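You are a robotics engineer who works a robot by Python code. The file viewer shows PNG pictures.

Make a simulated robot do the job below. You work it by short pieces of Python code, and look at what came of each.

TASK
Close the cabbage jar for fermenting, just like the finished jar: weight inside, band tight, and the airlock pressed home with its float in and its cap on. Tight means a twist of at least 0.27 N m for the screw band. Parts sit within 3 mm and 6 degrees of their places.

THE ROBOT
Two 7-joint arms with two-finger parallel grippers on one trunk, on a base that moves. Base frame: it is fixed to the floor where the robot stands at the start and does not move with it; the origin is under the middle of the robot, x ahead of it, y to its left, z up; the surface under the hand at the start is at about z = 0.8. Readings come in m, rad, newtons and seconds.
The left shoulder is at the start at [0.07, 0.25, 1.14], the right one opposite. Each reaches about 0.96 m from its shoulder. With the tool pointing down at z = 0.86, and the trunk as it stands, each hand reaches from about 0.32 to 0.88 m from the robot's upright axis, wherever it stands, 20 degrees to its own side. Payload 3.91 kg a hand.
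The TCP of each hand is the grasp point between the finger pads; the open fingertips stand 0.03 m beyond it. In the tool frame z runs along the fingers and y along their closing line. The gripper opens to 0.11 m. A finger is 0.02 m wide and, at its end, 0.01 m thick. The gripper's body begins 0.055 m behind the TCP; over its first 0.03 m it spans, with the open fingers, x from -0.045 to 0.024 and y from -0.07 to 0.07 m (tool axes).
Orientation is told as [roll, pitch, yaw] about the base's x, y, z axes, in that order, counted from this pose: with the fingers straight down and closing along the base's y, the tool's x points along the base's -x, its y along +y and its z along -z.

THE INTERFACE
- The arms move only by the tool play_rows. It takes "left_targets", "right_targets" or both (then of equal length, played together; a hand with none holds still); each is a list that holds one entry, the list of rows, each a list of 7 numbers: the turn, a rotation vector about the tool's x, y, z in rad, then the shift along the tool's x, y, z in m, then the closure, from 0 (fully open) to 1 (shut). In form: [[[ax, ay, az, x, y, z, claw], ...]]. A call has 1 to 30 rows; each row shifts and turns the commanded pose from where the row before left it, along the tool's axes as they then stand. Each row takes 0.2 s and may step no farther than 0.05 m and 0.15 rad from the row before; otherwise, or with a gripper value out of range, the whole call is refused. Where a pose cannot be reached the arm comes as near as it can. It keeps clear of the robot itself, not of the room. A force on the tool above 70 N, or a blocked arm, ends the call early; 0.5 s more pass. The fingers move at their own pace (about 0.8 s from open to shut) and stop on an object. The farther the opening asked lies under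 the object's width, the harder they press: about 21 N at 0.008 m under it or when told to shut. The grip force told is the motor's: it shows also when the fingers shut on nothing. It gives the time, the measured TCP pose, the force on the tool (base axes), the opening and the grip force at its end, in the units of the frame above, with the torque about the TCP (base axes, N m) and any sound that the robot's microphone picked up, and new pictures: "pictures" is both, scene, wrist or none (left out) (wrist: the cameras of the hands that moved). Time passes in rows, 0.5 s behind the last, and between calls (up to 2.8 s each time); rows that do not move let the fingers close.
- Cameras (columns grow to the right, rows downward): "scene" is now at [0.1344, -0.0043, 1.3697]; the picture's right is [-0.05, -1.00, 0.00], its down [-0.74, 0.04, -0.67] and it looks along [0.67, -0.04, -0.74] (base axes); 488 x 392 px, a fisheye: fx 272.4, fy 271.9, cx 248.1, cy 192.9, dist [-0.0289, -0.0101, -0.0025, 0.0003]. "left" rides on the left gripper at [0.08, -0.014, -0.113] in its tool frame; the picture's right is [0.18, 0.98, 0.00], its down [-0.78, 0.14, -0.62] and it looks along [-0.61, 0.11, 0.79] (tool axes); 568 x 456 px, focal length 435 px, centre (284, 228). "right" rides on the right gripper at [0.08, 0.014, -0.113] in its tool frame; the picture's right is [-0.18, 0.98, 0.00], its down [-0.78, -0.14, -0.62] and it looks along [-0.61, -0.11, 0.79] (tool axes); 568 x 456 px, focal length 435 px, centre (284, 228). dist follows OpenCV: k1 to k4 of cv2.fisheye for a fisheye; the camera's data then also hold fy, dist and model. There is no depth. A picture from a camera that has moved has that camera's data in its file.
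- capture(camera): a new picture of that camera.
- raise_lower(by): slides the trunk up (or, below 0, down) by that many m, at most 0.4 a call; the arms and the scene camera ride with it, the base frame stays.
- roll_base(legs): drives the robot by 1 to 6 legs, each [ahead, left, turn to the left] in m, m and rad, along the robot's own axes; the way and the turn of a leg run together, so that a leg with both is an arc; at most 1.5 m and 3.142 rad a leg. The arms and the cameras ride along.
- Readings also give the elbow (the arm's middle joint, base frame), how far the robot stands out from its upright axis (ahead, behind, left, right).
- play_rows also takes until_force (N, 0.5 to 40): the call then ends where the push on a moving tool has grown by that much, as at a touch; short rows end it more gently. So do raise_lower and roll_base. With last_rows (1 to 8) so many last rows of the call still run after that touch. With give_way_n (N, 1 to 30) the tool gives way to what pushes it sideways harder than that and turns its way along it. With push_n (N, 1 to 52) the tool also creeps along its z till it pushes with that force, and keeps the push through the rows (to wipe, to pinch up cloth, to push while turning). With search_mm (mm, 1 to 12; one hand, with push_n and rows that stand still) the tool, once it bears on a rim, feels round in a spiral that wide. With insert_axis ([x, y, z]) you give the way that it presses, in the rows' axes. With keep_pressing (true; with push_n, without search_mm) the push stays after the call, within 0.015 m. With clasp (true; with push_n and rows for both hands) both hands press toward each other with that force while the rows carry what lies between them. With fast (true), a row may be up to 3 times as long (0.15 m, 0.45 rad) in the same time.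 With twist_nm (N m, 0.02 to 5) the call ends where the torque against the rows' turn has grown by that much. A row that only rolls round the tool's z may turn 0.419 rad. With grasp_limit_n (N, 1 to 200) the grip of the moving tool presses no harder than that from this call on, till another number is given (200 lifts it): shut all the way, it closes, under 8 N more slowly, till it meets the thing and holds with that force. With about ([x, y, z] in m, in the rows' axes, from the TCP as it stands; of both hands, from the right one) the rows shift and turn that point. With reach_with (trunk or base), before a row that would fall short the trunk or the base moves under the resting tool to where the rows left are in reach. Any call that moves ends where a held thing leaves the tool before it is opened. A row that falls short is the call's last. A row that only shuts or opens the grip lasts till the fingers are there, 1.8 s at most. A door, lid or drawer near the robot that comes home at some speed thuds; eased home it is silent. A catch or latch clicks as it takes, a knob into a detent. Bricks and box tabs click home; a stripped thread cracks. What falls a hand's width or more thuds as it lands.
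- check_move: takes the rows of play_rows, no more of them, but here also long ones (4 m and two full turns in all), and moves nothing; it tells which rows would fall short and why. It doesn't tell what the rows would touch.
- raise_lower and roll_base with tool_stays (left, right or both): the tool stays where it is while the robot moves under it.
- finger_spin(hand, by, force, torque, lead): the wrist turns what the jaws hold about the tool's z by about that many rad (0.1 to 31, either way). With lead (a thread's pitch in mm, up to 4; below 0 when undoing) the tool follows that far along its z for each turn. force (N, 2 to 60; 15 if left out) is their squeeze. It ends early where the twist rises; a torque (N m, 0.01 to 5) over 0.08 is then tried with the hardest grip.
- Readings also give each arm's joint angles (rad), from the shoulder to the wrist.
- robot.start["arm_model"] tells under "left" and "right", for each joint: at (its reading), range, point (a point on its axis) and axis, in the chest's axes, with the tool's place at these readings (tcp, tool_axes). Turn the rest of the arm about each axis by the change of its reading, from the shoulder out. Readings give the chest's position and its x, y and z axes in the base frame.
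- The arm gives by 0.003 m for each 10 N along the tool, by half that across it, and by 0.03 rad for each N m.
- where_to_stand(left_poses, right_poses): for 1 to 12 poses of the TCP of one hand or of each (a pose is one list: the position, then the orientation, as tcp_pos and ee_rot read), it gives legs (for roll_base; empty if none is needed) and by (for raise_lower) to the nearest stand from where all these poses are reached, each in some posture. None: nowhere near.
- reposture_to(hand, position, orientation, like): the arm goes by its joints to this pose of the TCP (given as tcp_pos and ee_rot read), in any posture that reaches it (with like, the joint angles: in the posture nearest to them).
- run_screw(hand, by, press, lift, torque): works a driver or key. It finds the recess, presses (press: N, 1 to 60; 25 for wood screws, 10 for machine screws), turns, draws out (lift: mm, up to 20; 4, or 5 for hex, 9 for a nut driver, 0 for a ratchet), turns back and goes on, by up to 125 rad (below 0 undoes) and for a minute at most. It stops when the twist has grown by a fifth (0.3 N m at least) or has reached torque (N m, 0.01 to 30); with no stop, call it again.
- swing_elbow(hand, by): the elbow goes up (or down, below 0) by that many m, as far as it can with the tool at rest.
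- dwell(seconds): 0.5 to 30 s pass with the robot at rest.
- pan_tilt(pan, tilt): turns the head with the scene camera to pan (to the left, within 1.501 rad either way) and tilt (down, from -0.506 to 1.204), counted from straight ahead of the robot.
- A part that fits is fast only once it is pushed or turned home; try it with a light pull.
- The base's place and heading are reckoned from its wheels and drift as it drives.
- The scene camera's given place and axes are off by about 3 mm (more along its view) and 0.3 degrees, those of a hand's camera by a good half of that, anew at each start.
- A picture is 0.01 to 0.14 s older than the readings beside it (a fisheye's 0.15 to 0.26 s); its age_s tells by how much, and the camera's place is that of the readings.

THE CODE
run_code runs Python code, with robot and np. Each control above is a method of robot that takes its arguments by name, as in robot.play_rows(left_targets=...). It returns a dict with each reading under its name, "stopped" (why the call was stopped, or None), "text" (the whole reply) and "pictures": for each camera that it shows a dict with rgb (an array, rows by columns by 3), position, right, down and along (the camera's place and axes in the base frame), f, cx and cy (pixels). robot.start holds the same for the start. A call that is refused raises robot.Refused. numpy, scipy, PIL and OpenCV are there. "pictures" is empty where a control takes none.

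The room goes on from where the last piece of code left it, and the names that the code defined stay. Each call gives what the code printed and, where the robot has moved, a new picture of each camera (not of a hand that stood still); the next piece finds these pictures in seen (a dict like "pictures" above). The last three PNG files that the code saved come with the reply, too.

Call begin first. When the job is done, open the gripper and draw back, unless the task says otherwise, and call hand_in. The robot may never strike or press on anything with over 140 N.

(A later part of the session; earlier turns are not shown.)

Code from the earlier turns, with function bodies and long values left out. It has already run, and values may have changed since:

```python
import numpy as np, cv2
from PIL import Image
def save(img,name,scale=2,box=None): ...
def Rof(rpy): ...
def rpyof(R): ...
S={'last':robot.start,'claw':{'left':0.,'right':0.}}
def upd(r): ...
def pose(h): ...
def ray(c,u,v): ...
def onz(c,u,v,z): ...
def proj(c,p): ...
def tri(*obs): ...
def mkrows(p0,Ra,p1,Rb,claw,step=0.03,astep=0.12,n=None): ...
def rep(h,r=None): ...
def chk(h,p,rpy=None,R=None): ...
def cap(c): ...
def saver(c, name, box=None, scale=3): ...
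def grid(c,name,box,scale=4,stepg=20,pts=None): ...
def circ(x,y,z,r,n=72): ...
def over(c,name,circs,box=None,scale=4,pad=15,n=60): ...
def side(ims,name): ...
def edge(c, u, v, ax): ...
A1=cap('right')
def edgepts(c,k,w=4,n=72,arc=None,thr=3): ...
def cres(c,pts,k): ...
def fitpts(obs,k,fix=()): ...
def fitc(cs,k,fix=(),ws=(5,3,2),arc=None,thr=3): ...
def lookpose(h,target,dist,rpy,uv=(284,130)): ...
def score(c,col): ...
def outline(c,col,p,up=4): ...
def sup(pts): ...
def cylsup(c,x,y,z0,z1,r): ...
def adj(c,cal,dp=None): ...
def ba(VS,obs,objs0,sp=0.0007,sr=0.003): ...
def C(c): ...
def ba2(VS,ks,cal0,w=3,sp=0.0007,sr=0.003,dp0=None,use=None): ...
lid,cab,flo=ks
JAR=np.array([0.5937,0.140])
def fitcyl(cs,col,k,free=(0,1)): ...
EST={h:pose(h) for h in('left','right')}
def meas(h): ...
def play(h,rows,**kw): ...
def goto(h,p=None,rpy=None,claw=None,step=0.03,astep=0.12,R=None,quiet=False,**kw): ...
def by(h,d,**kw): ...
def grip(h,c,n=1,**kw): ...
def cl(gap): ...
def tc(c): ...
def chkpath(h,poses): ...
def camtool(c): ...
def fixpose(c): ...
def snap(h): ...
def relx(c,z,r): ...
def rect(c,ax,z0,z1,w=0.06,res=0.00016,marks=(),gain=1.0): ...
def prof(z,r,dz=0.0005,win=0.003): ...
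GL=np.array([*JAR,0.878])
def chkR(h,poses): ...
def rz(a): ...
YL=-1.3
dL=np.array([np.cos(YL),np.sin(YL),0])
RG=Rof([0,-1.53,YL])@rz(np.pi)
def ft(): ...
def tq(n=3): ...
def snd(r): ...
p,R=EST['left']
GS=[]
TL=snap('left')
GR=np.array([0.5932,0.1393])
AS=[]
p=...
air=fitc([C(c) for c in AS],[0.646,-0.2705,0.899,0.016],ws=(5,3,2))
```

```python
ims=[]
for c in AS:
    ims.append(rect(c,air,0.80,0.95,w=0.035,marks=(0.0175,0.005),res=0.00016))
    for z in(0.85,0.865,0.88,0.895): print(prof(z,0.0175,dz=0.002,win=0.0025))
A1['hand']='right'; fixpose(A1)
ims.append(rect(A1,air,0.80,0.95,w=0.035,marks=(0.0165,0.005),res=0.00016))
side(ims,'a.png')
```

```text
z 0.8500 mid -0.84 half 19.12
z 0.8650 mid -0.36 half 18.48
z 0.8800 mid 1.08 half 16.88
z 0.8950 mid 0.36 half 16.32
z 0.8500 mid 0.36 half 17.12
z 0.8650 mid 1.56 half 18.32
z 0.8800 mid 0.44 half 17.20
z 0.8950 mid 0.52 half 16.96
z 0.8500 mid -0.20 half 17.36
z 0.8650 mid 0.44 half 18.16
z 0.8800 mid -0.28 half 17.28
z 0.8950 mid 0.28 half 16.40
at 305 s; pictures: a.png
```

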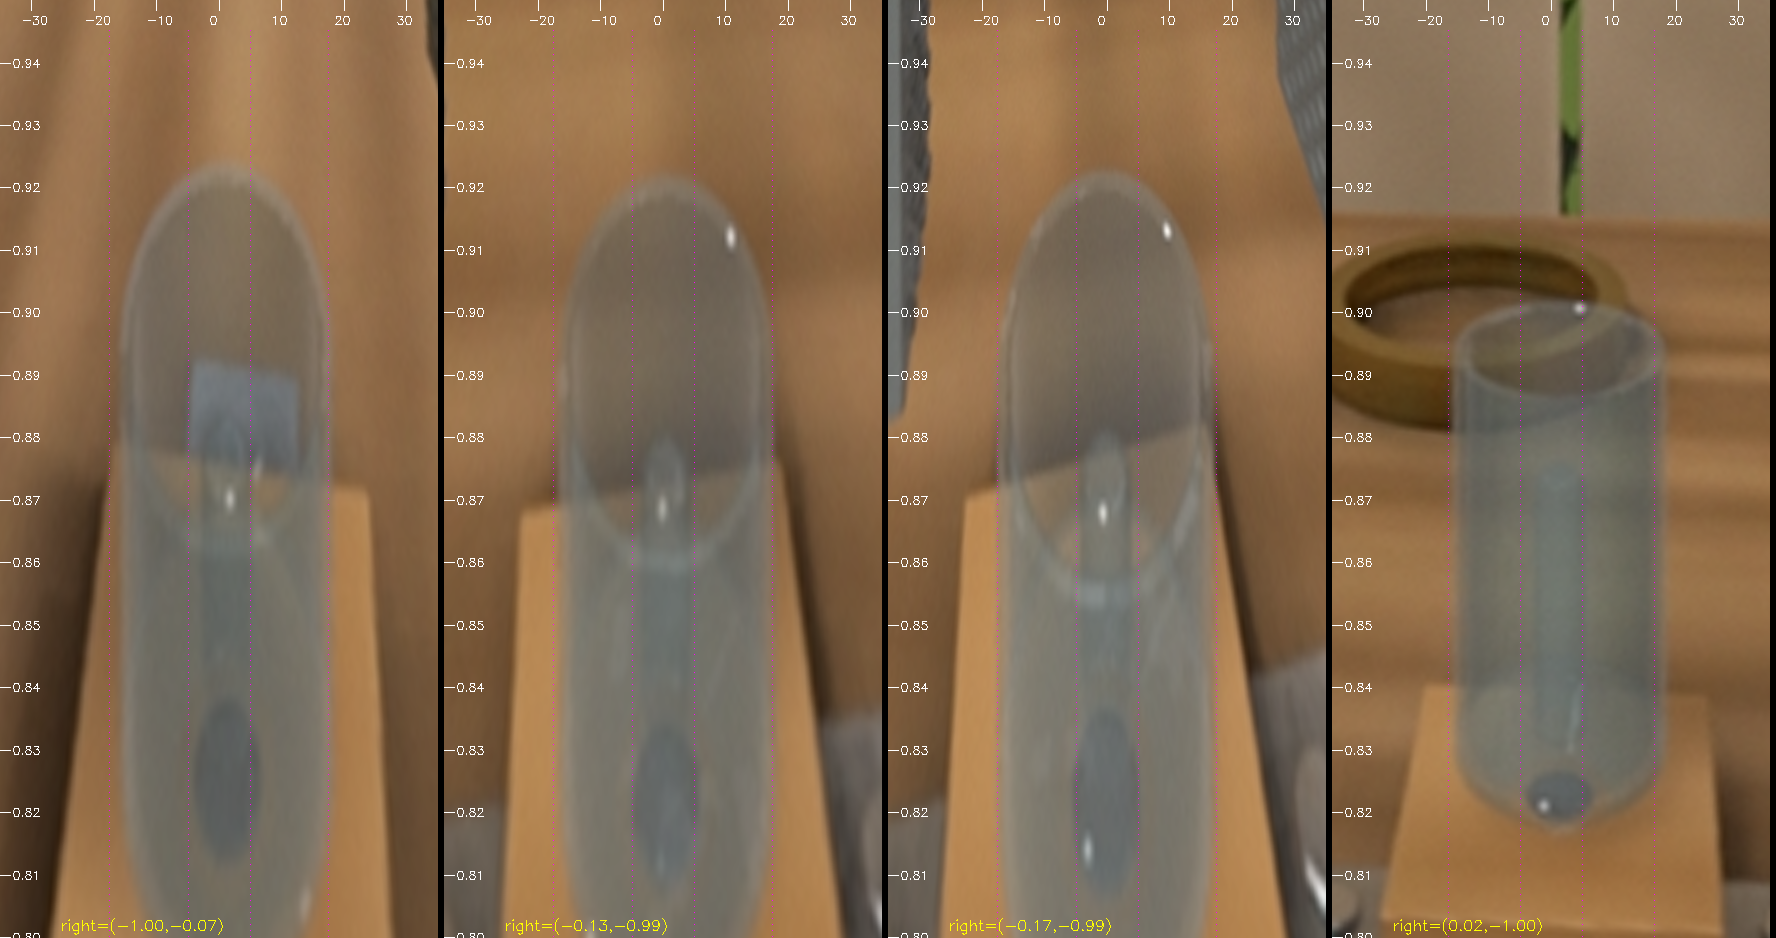

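```python
AX=np.array([0.6466,-0.2692])
r=goto('right',[*AX,0.885],[0,0,0],claw=cl(0.046),step=0.008,until_force=3)
c=snap('right'); k=fitc([tc(c)],[0,0,0.010,0.0166],fix=(2,3),ws=(8,4,2))
Image.fromarray(rect(c,AX,0.80,0.92,w=0.035,marks=(0.0175,0.005),res=0.00014)).save('a.png')
```

```text
right t 308.5 pos [ 0.6487 -0.2697  0.8848] rot [-0.002  0.001  0.003] F [0.7, 0.8, 0.7] T [0.0, -0.01, -0.01] gap 0.0461 grip 0.0 stop None
fit [0.0015 0.0004 0.01   0.0166] med px 0.57 [72]
at 309 s; pictures: scene, right, a.png
```

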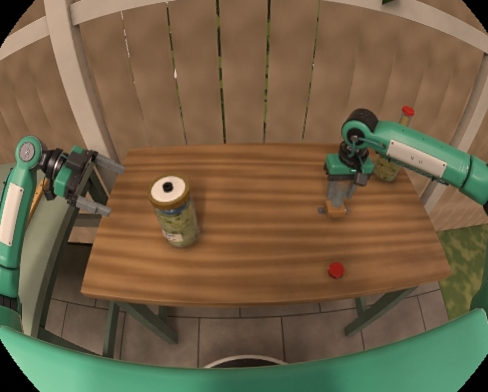

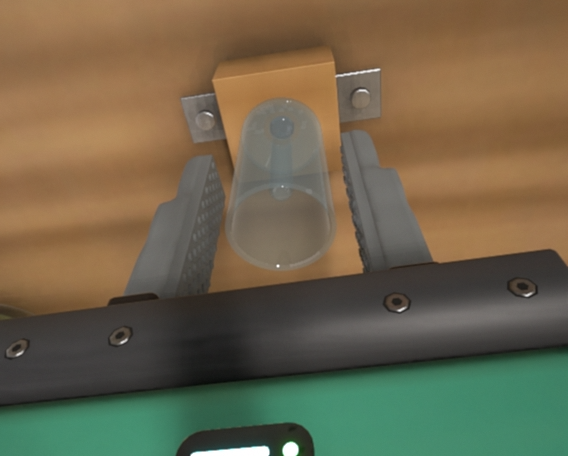

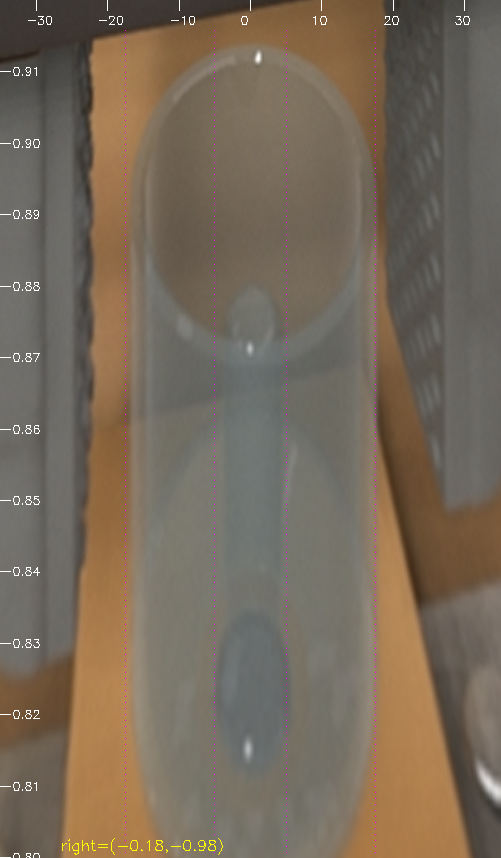

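```python
by('right',[0.0005,0.0004,0],quiet=True)
grip('right',cl(0.038))
grip('right',1.0,n=3)
r=by('right',[0,0,0.04],step=0.004,until_force=15)
AH=snap('right')
```

```text
right t 309.8 pos [ 0.6486 -0.2688  0.8859] rot [-0.004  0.002 -0.007] F [0.1, 0.7, 0.4] T [-0.02, -0.01, 0.02] gap 0.0384 grip 0.0 stop None
   >> left_mean force: [0.1, -0.08, -0.24]
   >> right_mean force: [0.18, 0.21, 0.11]
right t 310.8 pos [ 0.6487 -0.2688  0.8857] rot [-0.004  0.002 -0.007] F [-0.3, -1.0, 1.8] T [-0.01, -0.03, 0.01] gap 0.0334 grip 21.1 stop None
   >> left_mean force: [0.11, -0.16, -0.11]
   >> right_mean force: [0.42, -0.39, 1.38]
right t 313.5 pos [ 0.6498 -0.2694  0.9257] rot [-0.004  0.004 -0.007] F [1.0, 0.4, -0.6] T [-0.02, -0.02, -0.02] gap 0.0334 grip 21.0 stop None
at 314 s; pictures: scene, right
```

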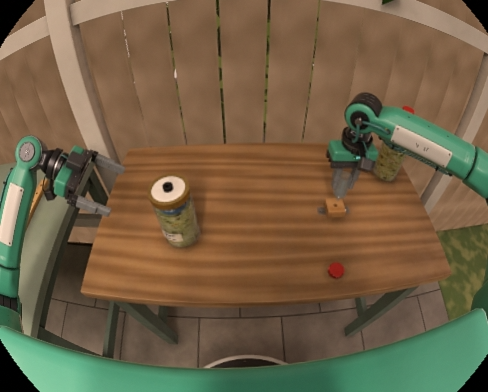

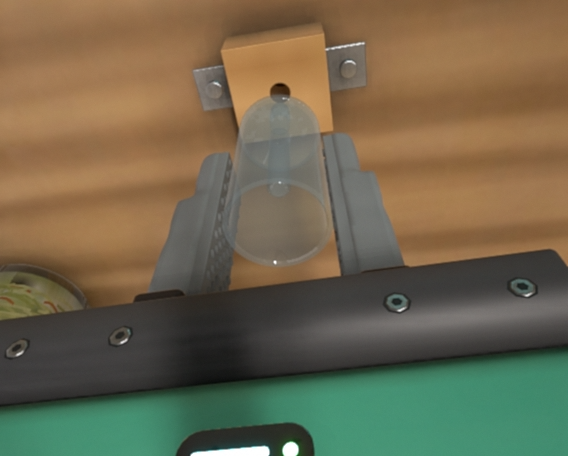

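```python
goto('right',[0.645,-0.25,1.02],[0,0,0],step=0.03,quiet=True)
goto('right',[0.62,-0.05,1.11],[0,0,0],step=0.03,quiet=True)
goto('right',[*GR,1.11],[0,0,0],step=0.03,quiet=True)
goto('right',[*GR,1.08],[0,0,0],step=0.008,until_force=2.5)
def both(z0,z1,w=0.03,marks=(0.005,0.0105,0.0168),res=0.0001,pl=(),pr=(),z0r=None):
    cr=snap('right'); cL=snap('left')
    i1=rect(cL,GR,z0,z1,w=w,marks=marks,res=res,gain=1.1)
    for z,r_ in pl: print('L',prof(z,r_,dz=0.001,win=0.0028))
    i2=rect(cr,GR,z0 if z0r is None else z0r,z1,w=w,marks=marks,res=res*(1 if z0r is None else (z1-z0r)/(z1-z0)))
    for z,r_ in pr: print('R',prof(z,r_,dz=0.001,win=0.0028))
    side([i1,i2],'a.png'); return cr,cL
cr,cL=both(0.965,1.05,pl=[(0.977,0.0105),(1.005,0.0045),(1.01,0.0045),(1.035,0.0168)],z0r=0.93)
```

```text
right t 320.9 pos [0.5928 0.1386 1.0803] rot [ 0.005 -0.003  0.002] F [-0.4, -0.3, -1.4] T [-0.03, 0.0, 0.02] gap 0.0334 grip 21.1 stop None
L z 0.9770 mid 0.50 half 10.60
L z 1.0050 mid 2.80 half 4.50
L z 1.0100 mid 0.05 half 7.25
L z 1.0350 mid 2.70 half 16.70
at 321 s; pictures: scene, right, a.png
```

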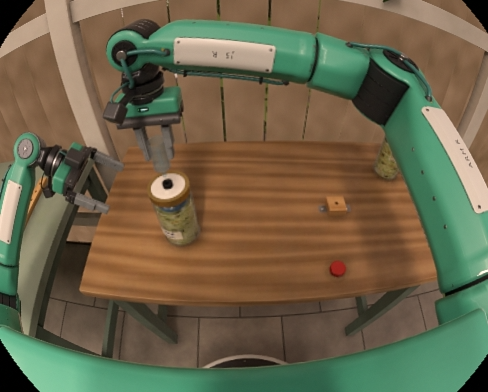

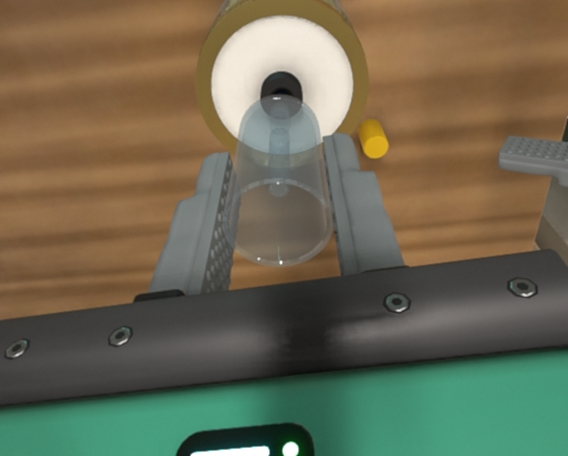

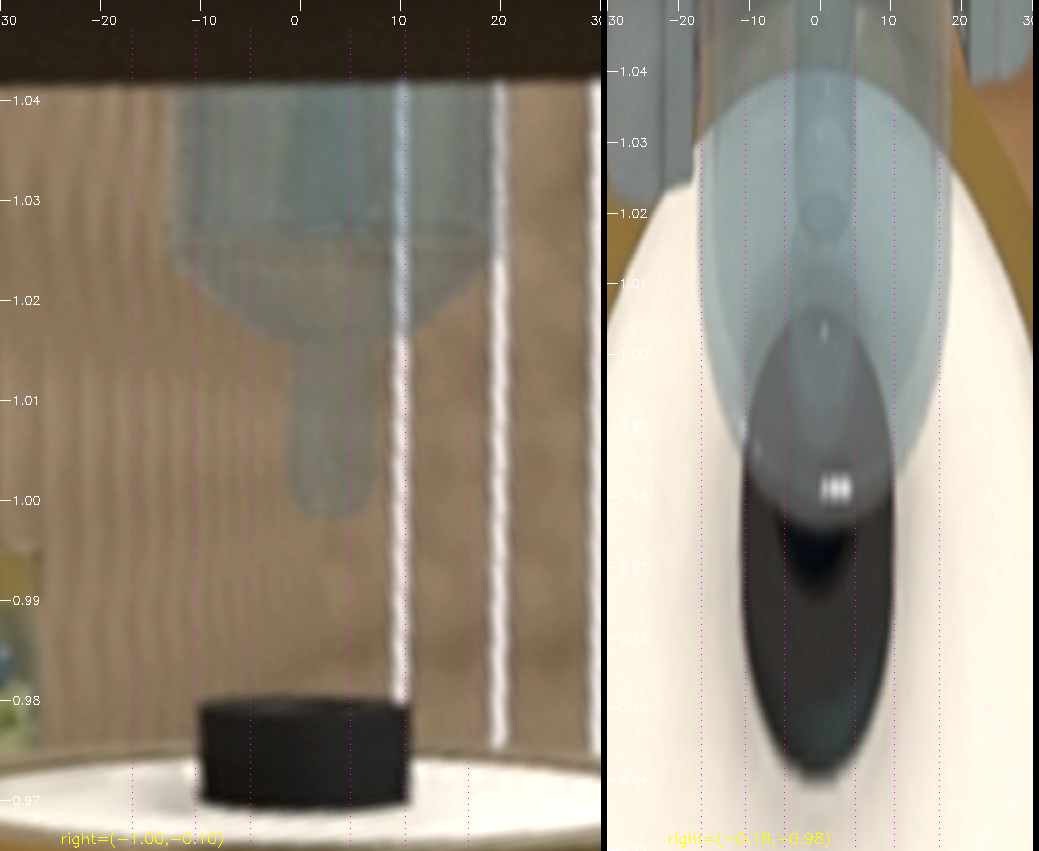

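```python
by('right',[0.0025,0.0004,-0.015],step=0.003,until_force=2.5)
cr,cL=both(0.965,1.04,pl=[(0.977,0.0105),(0.989,0.0045),(0.994,0.0045),(1.02,0.0168)],z0r=0.93,pr=[(0.965,0.0108),(1.0,0.0175),(1.01,0.0175)])
```

```text
right t 322.6 pos [0.5949 0.1394 1.0667] rot [ 0.005 -0.003  0.002] F [0.3, 0.3, 0.2] T [0.02, 0.01, 0.04] gap 0.0334 grip 21.4 stop None
L z 0.9770 mid 0.70 half 10.60
L z 0.9890 mid 0.45 half 4.15
L z 0.9940 mid 0.50 half 4.30
L z 1.0200 mid 2.20 half 17.20
R z 0.9650 mid 0.14 half 10.63
R z 1.0000 mid 0.73 half 16.94
R z 1.0100 mid 0.73 half 17.23
at 323 s; pictures: scene, right, a.png
```

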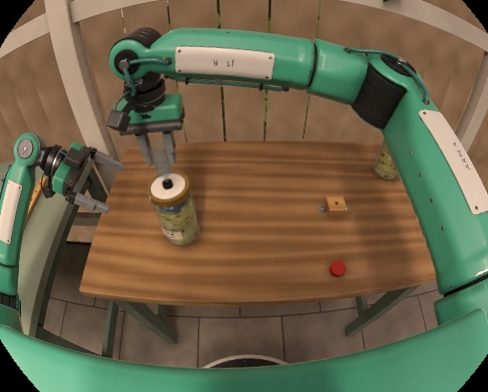

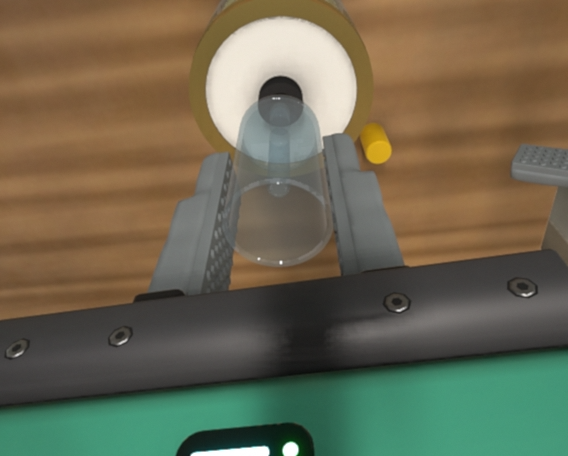

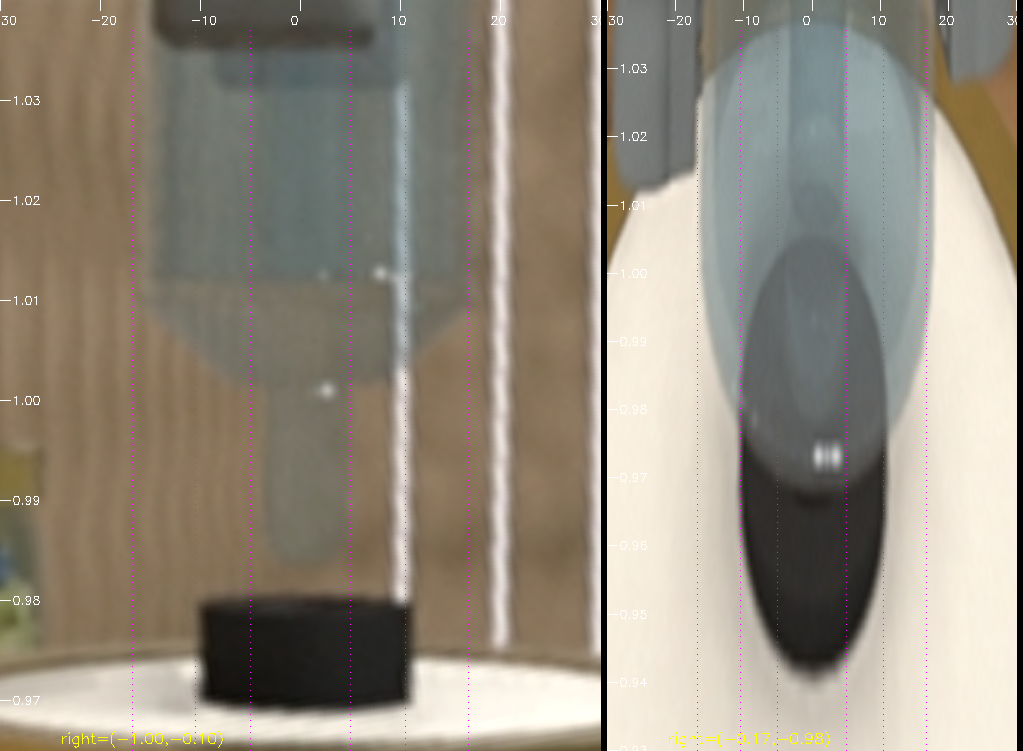

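```python
by('right',[-0.0002,0.0006,0],quiet=True)
r=by('right',[0,0,-0.022],step=0.001,until_force=6)
cr,cL=both(0.965,1.04,pl=[(0.975,0.0105),(1.0,0.0168)],z0r=0.93)
```

```text
right t 328.3 pos [0.5935 0.1397 1.0443] rot [0.003 0.001 0.002] F [-0.8, 0.9, 3.5] T [-0.08, 0.08, 0.01] gap 0.0334 grip 21.3 stop None
   >> heard: snap
L z 0.9750 mid 0.55 half 10.65
L z 1.0000 mid 2.75 half 16.75
at 328 s; pictures: scene, right, a.png
```

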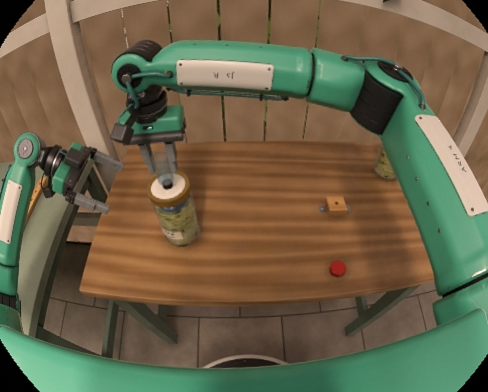

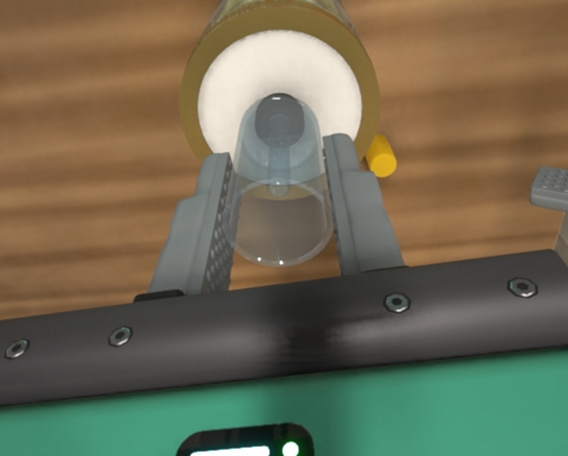

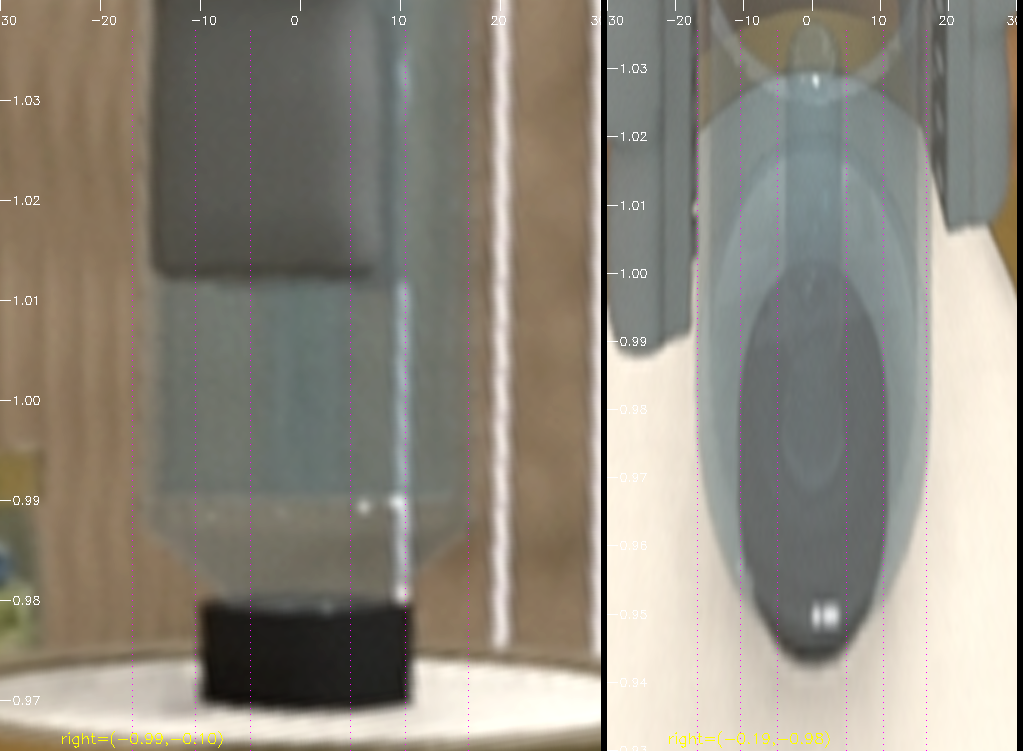

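```python
r=by('right',[0,0,-0.006],step=0.0005,until_force=12)
r=by('right',[0,0,0.0003],step=0.0005); 
for i in range(14):
    r=play('right',[[0,0,0,0,0,-0.0004,1.0]]); r2=upd(robot.dwell(seconds=0.5)); fz=r2['right_mean force'][2]; print(round(r2['right_tcp_pos'][2],4),fz,snd(r))
    if fz<-2.0: break
r=by('right',[0,0,-0.008],step=0.0005,until_force=14)
```

```text
right t 331.8 pos [0.5937 0.1397 1.0443] rot [0.004 0.001 0.002] F [-0.2, 0.1, 0.0] T [-0.01, 0.03, 0.01] gap 0.0334 grip 20.6 stop stopped in row 13 (right hand): the force on the tool changed by as much as was asked; the commanded pose now lies on the row's line, as far along as the tool got
right t 332.1 pos [0.5954 0.1384 1.044 ] rot [0.004 0.002 0.002] F [0.0, -0.2, -0.6] T [0.01, -0.01, 0.01] gap 0.0334 grip 21.2 stop None
1.044 -0.35 []
1.044 -0.23 []
1.0441 -2.61 []
right t 338.2 pos [0.5952 0.1389 1.0439] rot [0.003 0.002 0.002] F [0.2, 0.4, 0.4] T [0.0, 0.03, -0.01] gap 0.0334 grip 21.2 stop stopped in row 15 (right hand): the force on the tool changed by as much as was asked; the commanded pose now lies on the row's line, as far along as the tool got
at 338 s; pictures: scene
```

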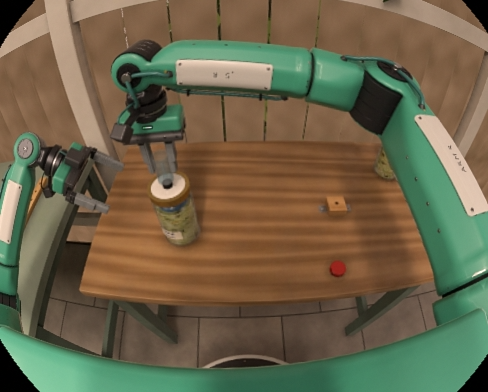

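```python
grip('right',cl(0.05))
by('right',[0,0,0.075],step=0.012,until_force=4)
ATop=snap('right')
at=fitc([C(ATop)],[*GR,1.053,0.0166],fix=(2,3),ws=(6,3,2))
goto('left',[0.58,0.275,1.035],[0,-0.98,-1.57])
AL=snap('left')
i1=rect(AL,GR,0.96,1.075,w=0.035,marks=(0.0168,0.0105),res=0.00012)
side([i1,over(C(ATop),None,[at],scale=5,pad=40,n=24)],'a.png')
```

```text
right t 338.8 pos [0.5951 0.139  1.0444] rot [0.001 0.002 0.002] F [0.3, 0.3, 0.1] T [0.01, -0.03, -0.02] gap 0.0503 grip 0.0 stop None
   >> left_mean force: [0.16, -0.22, 0.12]
   >> right_mean force: [0.05, -0.05, 0.26]
right t 342.3 pos [0.5947 0.1386 1.1181] rot [-0.001  0.002  0.002] F [-1.0, 0.1, -0.3] T [0.01, -0.01, 0.01] gap 0.0503 grip 0.0 stop None
fit [0.5931 0.1392 1.053  0.0166] med px 0.74 [72]
left t 342.9 pos [0.5795 0.2748 1.0351] rot [-0.001 -0.976 -1.567] F [0.4, -0.5, -0.4] T [0.02, -0.02, 0.01] gap 0.1101 grip 0.1 stop None
at 343 s; pictures: scene, right, left, a.png
```

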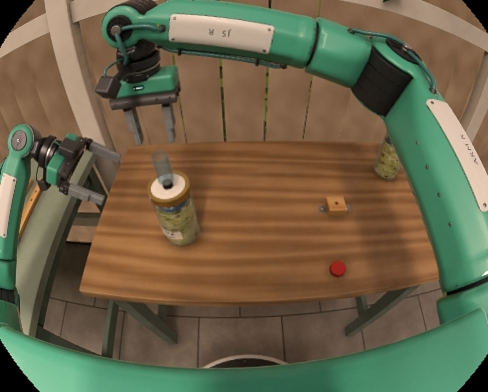

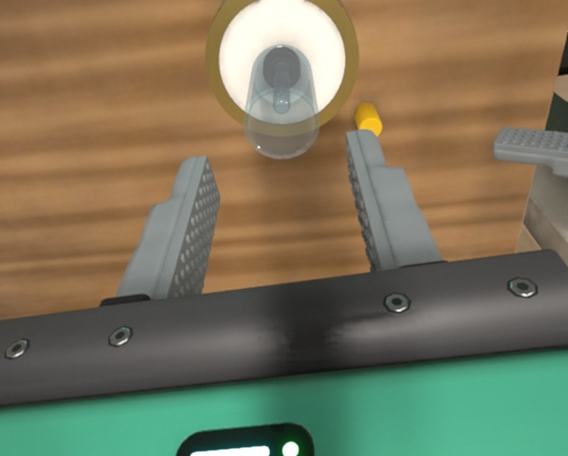

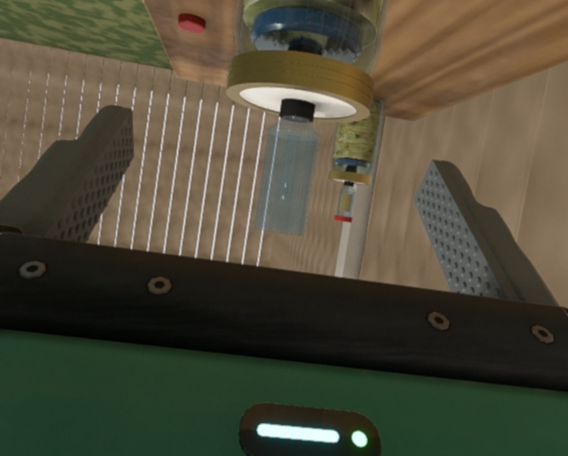

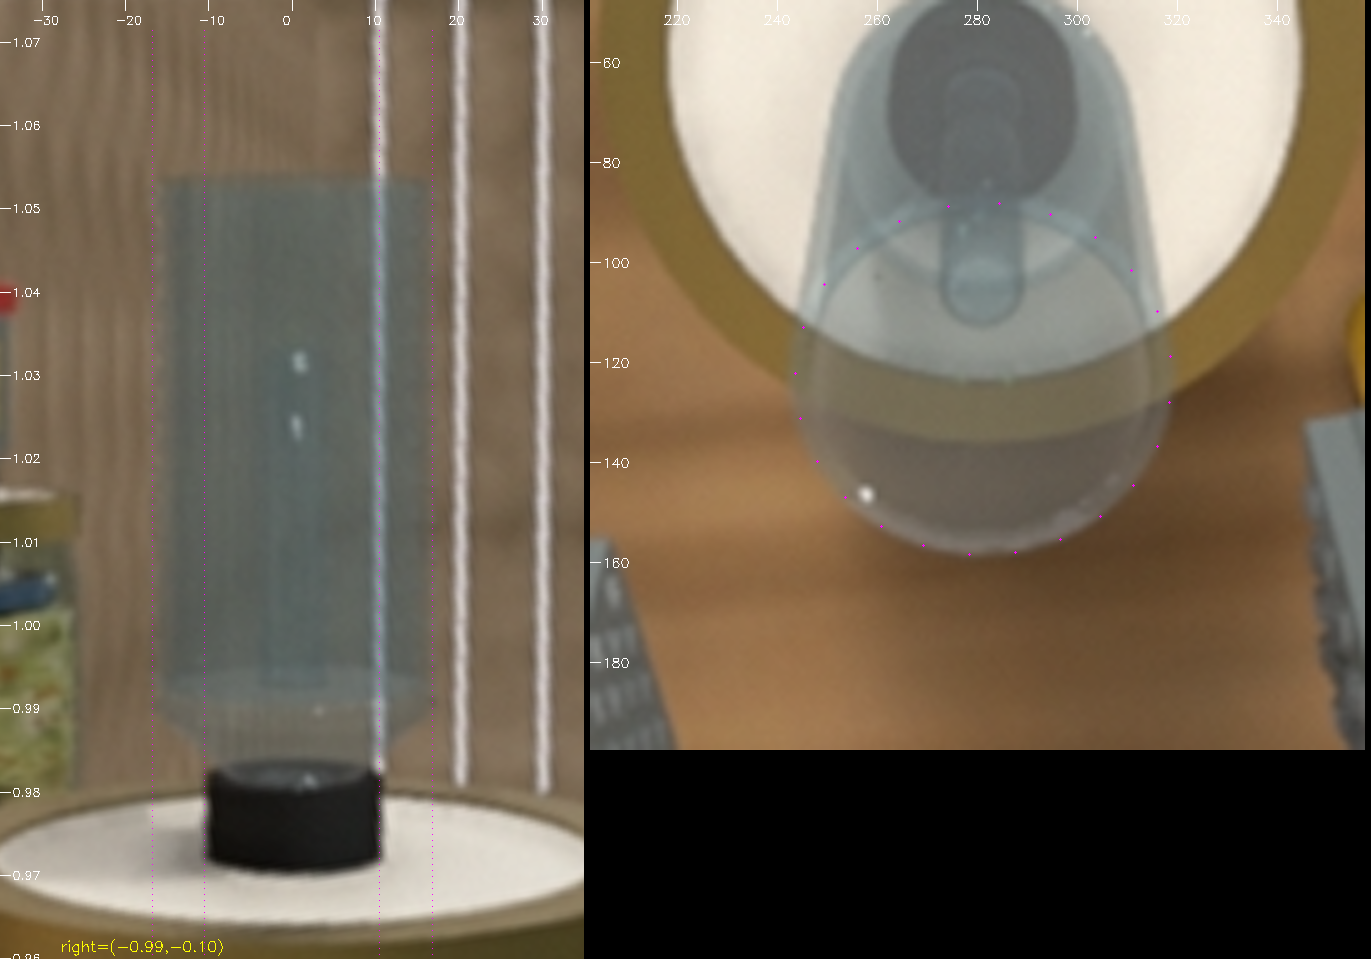

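```python
goto('right',[0.57,-0.03,1.12],[0,0,0.3],claw=0,step=0.03,quiet=True)
YV=1.15; dv=np.array([np.cos(YV),np.sin(YV),0]); PV=np.array([*GR,1.04])-0.15*dv
chkpath('right',[(PV,[0,-0.98,YV])])
chkpath('left',[([0.68,0.30,1.06],[0,0,-1.57]),([0.74,0.24,1.03],[0,0,-2.61]),([0.7082,0.2067,0.859],[0,0,-2.61]),([0.72,0.215,1.14],[0,0,-2.61]),([*GR,1.14],[0,0,-2.61]),([*GR,1.085],[0,0,-2.61])])
```

```text
every row is in reach
every row is in reach
at 345 s; pictures: scene, right
```

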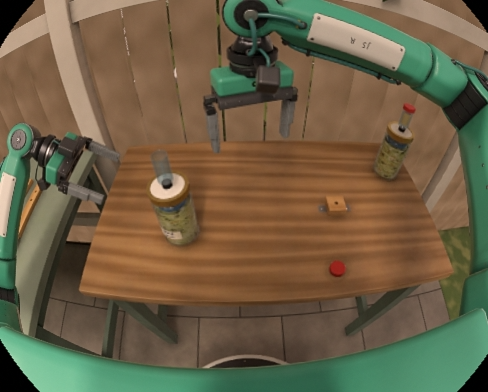

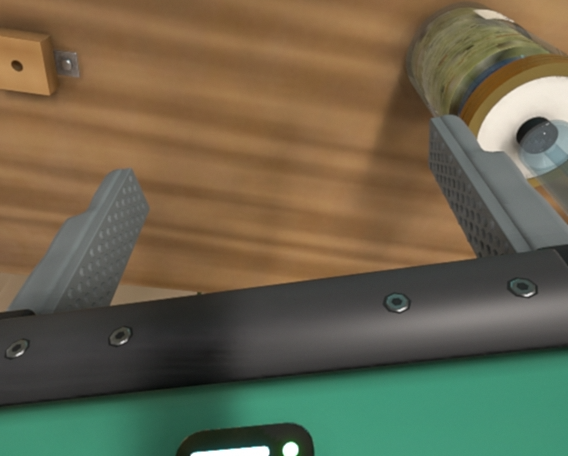

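```python
goto('right',PV,[0,-0.98,YV],step=0.02,astep=0.1)
goto('left',[0.68,0.31,1.06],[0,0,-1.57],claw=cl(0.04),step=0.025,astep=0.1,quiet=True)
goto('left',[0.75,0.25,1.0],[0,0,-2.61],step=0.025,astep=0.12); FL1=snap('left')
goto('left',[0.7082,0.2067,0.90],[0,0,-2.61],step=0.015,until_force=4); FL2=snap('left')
f1=fitc([C(FL1)],flo,fix=(2,3),ws=(6,3,2)); f2=fitc([C(FL2)],flo,fix=(2,3),ws=(8,4,2)); f3=fitc([C(FL2)],f2,fix=(3,),ws=(4,2))
side([over(C(FL1),None,[f1],scale=5,pad=50,n=24),over(C(FL2),None,[f2,(f2[0],f2[1],0.80,0.011)],scale=5,pad=40,n=24)],'a.png')
```

```text
right t 347.6 pos [0.533  0.0025 1.0394] rot [-0.005 -0.983  1.154] F [-0.9, 0.4, -0.3] T [-0.01, -0.03, -0.01] gap 0.1103 grip 0.1 stop None
left t 352.4 pos [0.7483 0.2511 0.9987] rot [-0.003 -0.001 -2.611] F [-0.9, 0.3, 0.5] T [-0.02, -0.03, -0.02] gap 0.0407 grip 0.0 stop None
left t 358.0 pos [0.7094 0.207  0.9023] rot [-0.003 -0.001 -2.61 ] F [-0.4, 0.4, -0.5] T [0.03, 0.02, -0.01] gap 0.0407 grip 0.1 stop None
fit [0.7088 0.2068 0.8357 0.011 ] med px 0.29 [72]
fit [0.7087 0.2074 0.8357 0.011 ] med px 0.78 [72]
fit [0.7065 0.2051 0.8281 0.011 ] med px 0.23 [72]
at 358 s; pictures: scene, right, left, a.png
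```

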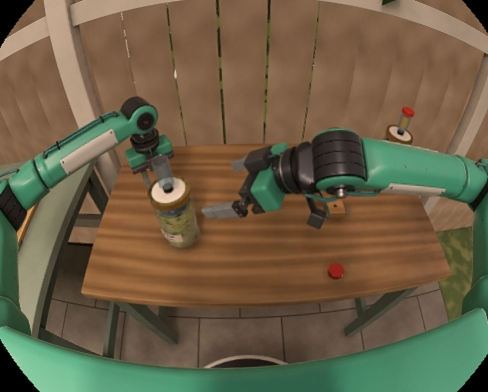

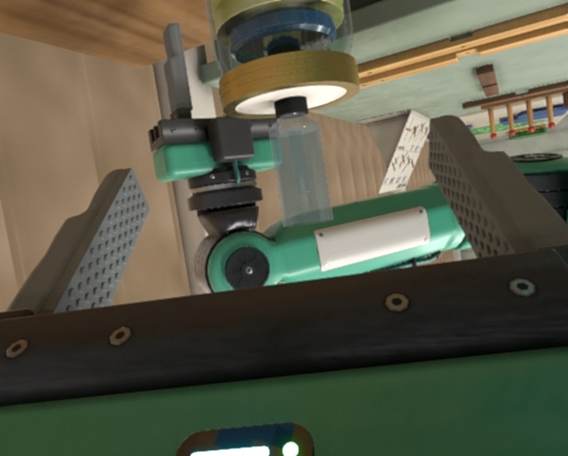

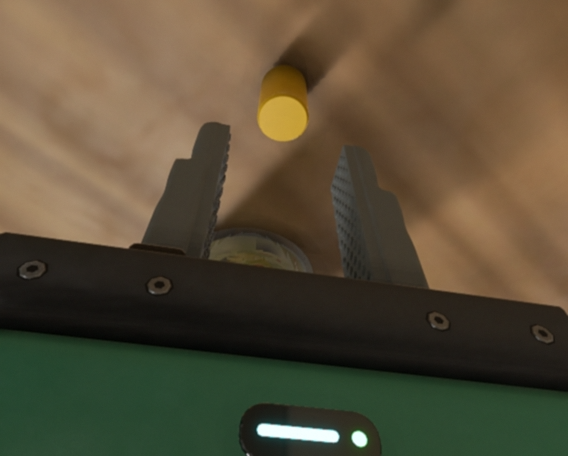

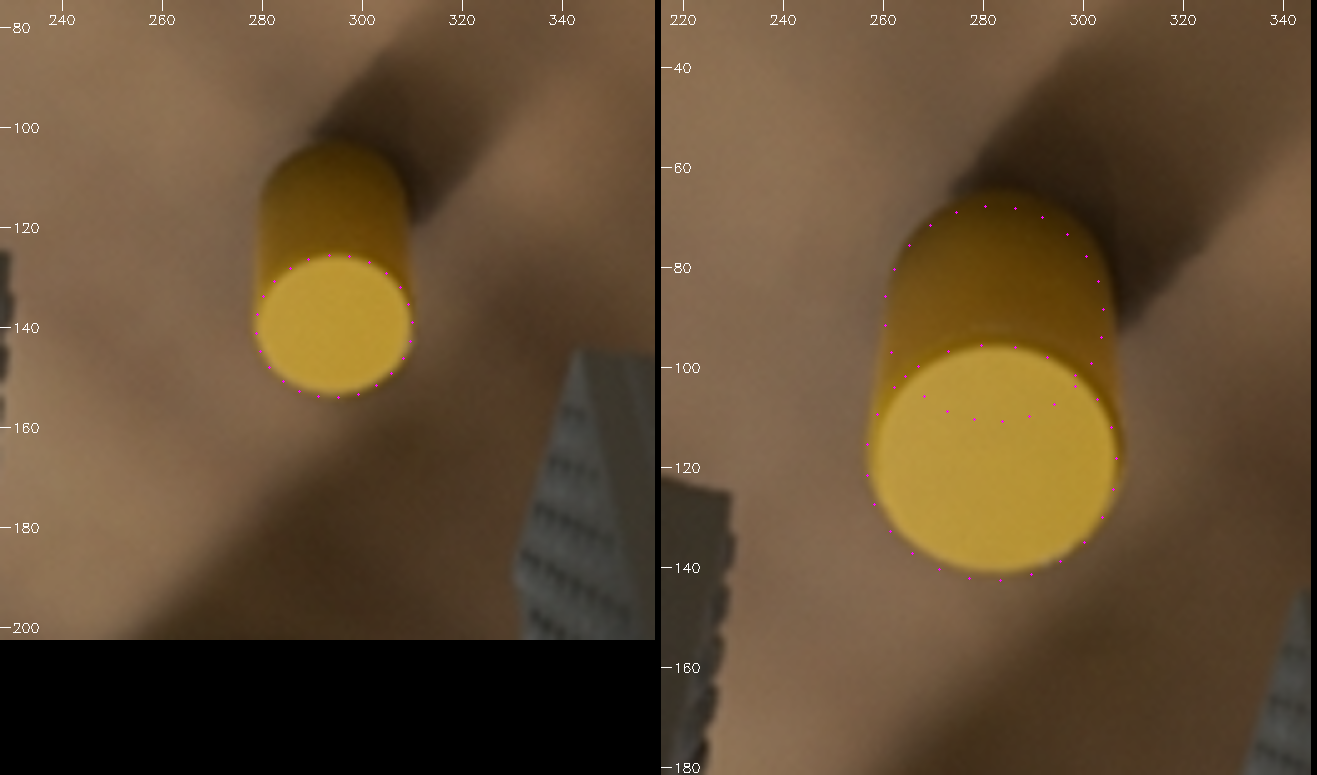

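```python
r=goto('left',[0.7086,0.2069,0.859],[0,0,-2.61],claw=cl(0.036),step=0.005,until_force=3)
FL3=snap('left')
k=fitc([tc(FL3)],[0,0,-0.022,0.0107],fix=(2,3),ws=(10,5,2))
k2=fitc([tc(FL3)],k,fix=(3,),ws=(4,2))
over(tc(FL3),'a.png',[k,(k[0],k[1],-0.059,0.0113)],scale=5,pad=50,n=24)
```

```text
left t 360.3 pos [0.7091 0.2073 0.8582] rot [-0.003 -0.003 -2.61 ] F [0.6, -0.5, -0.6] T [-0.04, -0.05, 0.02] gap 0.0354 grip 0.1 stop None
fit [ 0.0003 -0.001  -0.022   0.0107] med px 0.71 [72]
fit [ 0.0024 -0.0007 -0.0262  0.0107] med px 0.05 [72]
at 360 s; pictures: scene, left, a.png
```

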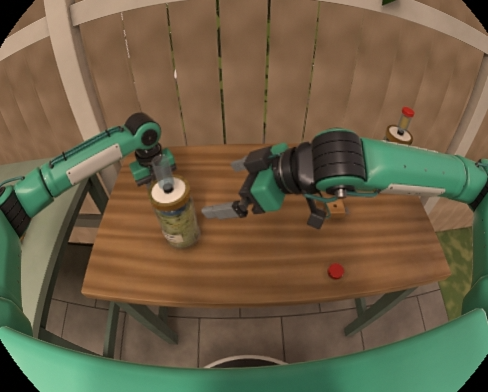

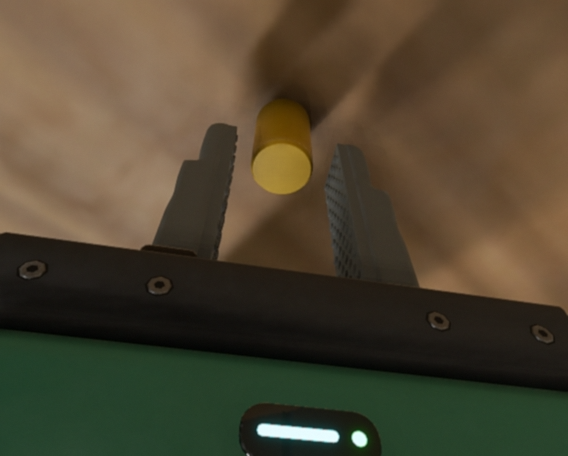

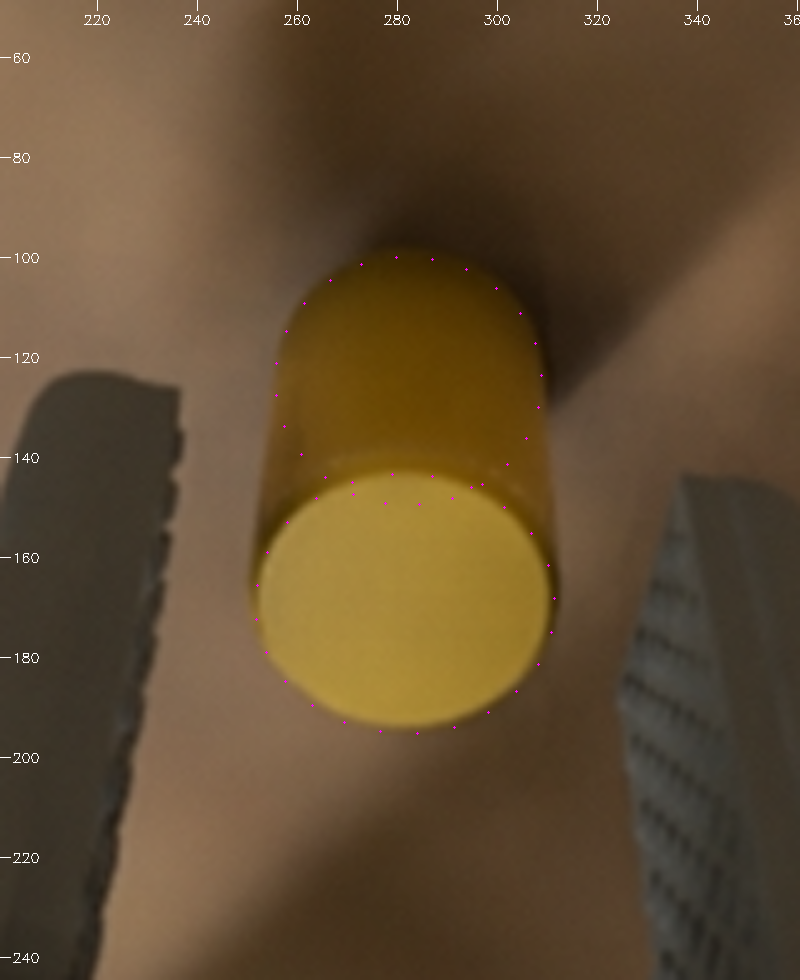

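```python
grip('left',cl(0.028))
grip('left',1.0,grasp_limit_n=7)
grip('left',1.0,n=2,grasp_limit_n=14)
by('left',[0,0,0.02],step=0.005)
FL4=snap('left')
k=fitc([tc(FL4)],[0,0,-0.021,0.0104],fix=(2,3),ws=(10,5,2))
over(tc(FL4),'a.png',[k,(k[0],k[1],-0.059,0.0113)],scale=5,pad=50,n=24)
```

```text
left t 360.9 pos [0.7087 0.2069 0.8595] rot [ 0.005 -0.001 -2.608] F [-0.4, -0.3, 0.8] T [-0.01, 0.02, -0.02] gap 0.0282 grip 0.1 stop None
   >> left_mean force: [-0.12, 0.27, -0.19]
   >> right_mean force: [0.08, -0.09, -0.06]
left t 361.6 pos [0.7087 0.2072 0.8595] rot [ 0.003 -0.003 -2.608] F [-0.9, -0.8, 0.8] T [-0.01, -0.03, 0.01] gap 0.0225 grip 5.9 stop None
   >> left_mean force: [-0.19, 0.48, 0.16]
   >> right_mean force: [0.21, 0.11, 0.13]
left t 362.1 pos [0.7087 0.2074 0.8595] rot [ 0.003 -0.004 -2.609] F [0.6, 0.1, -0.2] T [0.01, -0.03, -0.03] gap 0.0219 grip 12.6 stop None
   >> left_mean force: [-0.41, 0.11, -0.23]
   >> right_mean force: [0.15, 0.21, 0.0]
left t 363.6 pos [0.711  0.2069 0.8797] rot [ 0.003 -0.002 -2.609] F [0.4, 0.4, -0.3] T [0.0, -0.02, 0.0] gap 0.0219 grip 12.5 stop None
fit [-0.0007 -0.001  -0.021   0.0104] med px 0.27 [72]
at 364 s; pictures: scene, left, a.png
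```

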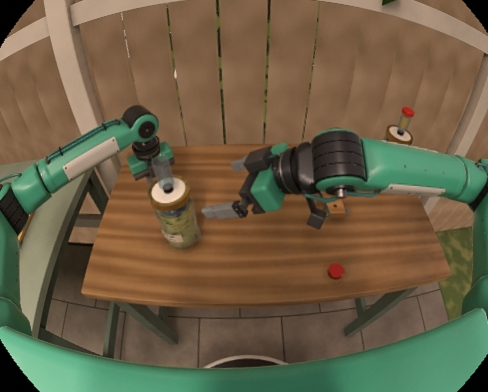

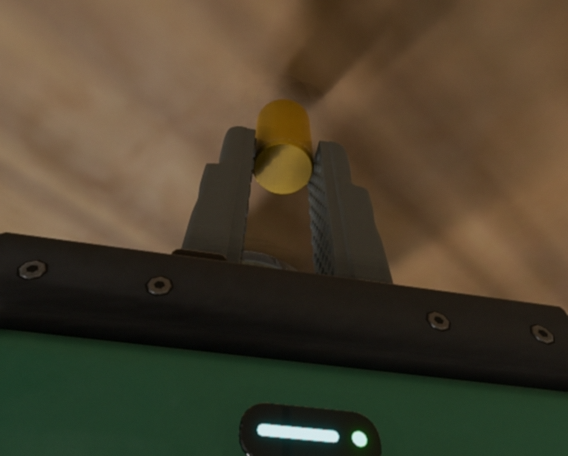

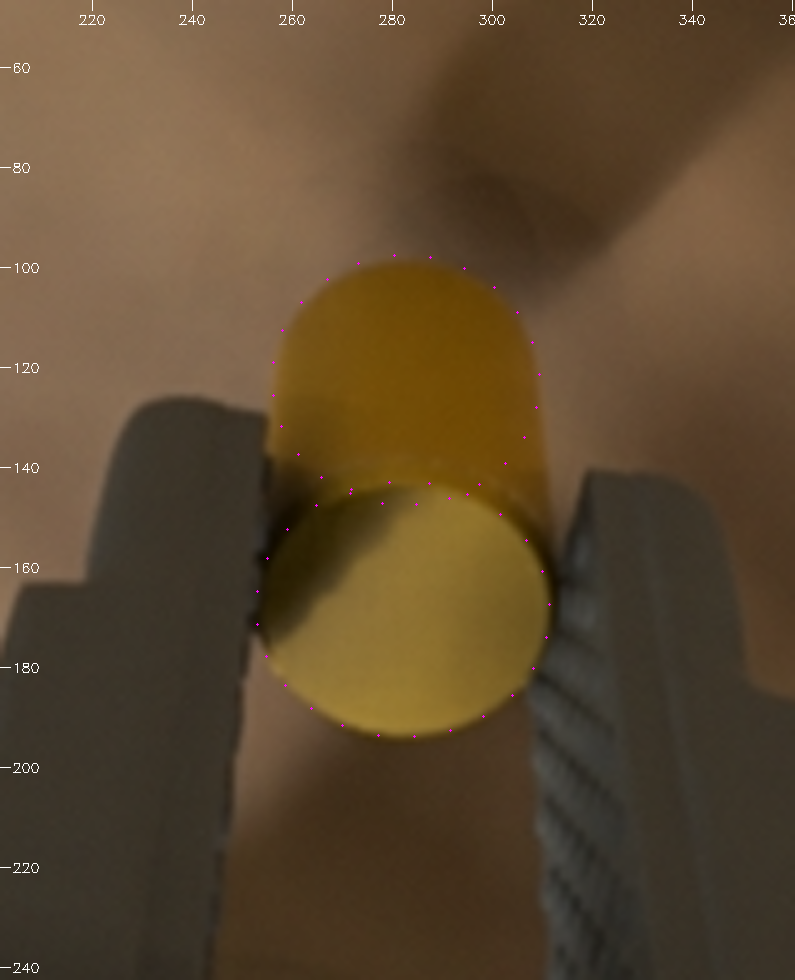

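```python
goto('left',[0.72,0.215,1.0],[0,0,-2.61],step=0.02,quiet=True)
goto('left',[0.71,0.21,1.145],[0,0,-2.61],step=0.02,quiet=True)
r=goto('left',[0.66,0.18,1.145],[0,0,-3.4],step=0.02,astep=0.1)
r=goto('left',[*GR,1.145],[0,0,-3.4],step=0.015)
r=goto('left',[*GR,1.12],[0,0,-3.4],step=0.005,until_force=2.5)
def both2(z0,z1,w=0.03,marks=(0.0113,0.0168),res=0.00012,z0o=None):
    cs=snap('right'); co=snap('left')
    i1=rect(cs,GR,z0,z1,w=w,marks=marks,res=res,gain=1.1)
    i2=rect(co,GR,z0o,z1,w=w,marks=marks,res=res*(z1-z0o)/(z1-z0))
    side([i1,i2],'a.png'); return cs,co
cs,co=both2(1.0,1.1,z0o=0.99)
```

```text
left t 370.0 pos [0.6586 0.1785 1.1441] rot [0.004 0.003 2.883] F [-0.5, -0.4, -0.7] T [0.01, 0.02, -0.03] gap 0.0219 grip 12.1 stop None
left t 371.6 pos [0.5916 0.1405 1.1449] rot [0.004 0.003 2.885] F [0.3, -0.2, -0.1] T [-0.03, -0.01, -0.01] gap 0.0219 grip 12.0 stop None
left t 373.1 pos [0.5943 0.139  1.1203] rot [-0.005 -0.003  2.885] F [0.1, -0.3, -0.1] T [0.02, 0.02, -0.02] gap 0.0219 grip 12.4 stop None
at 373 s; pictures: scene, left, a.png
```

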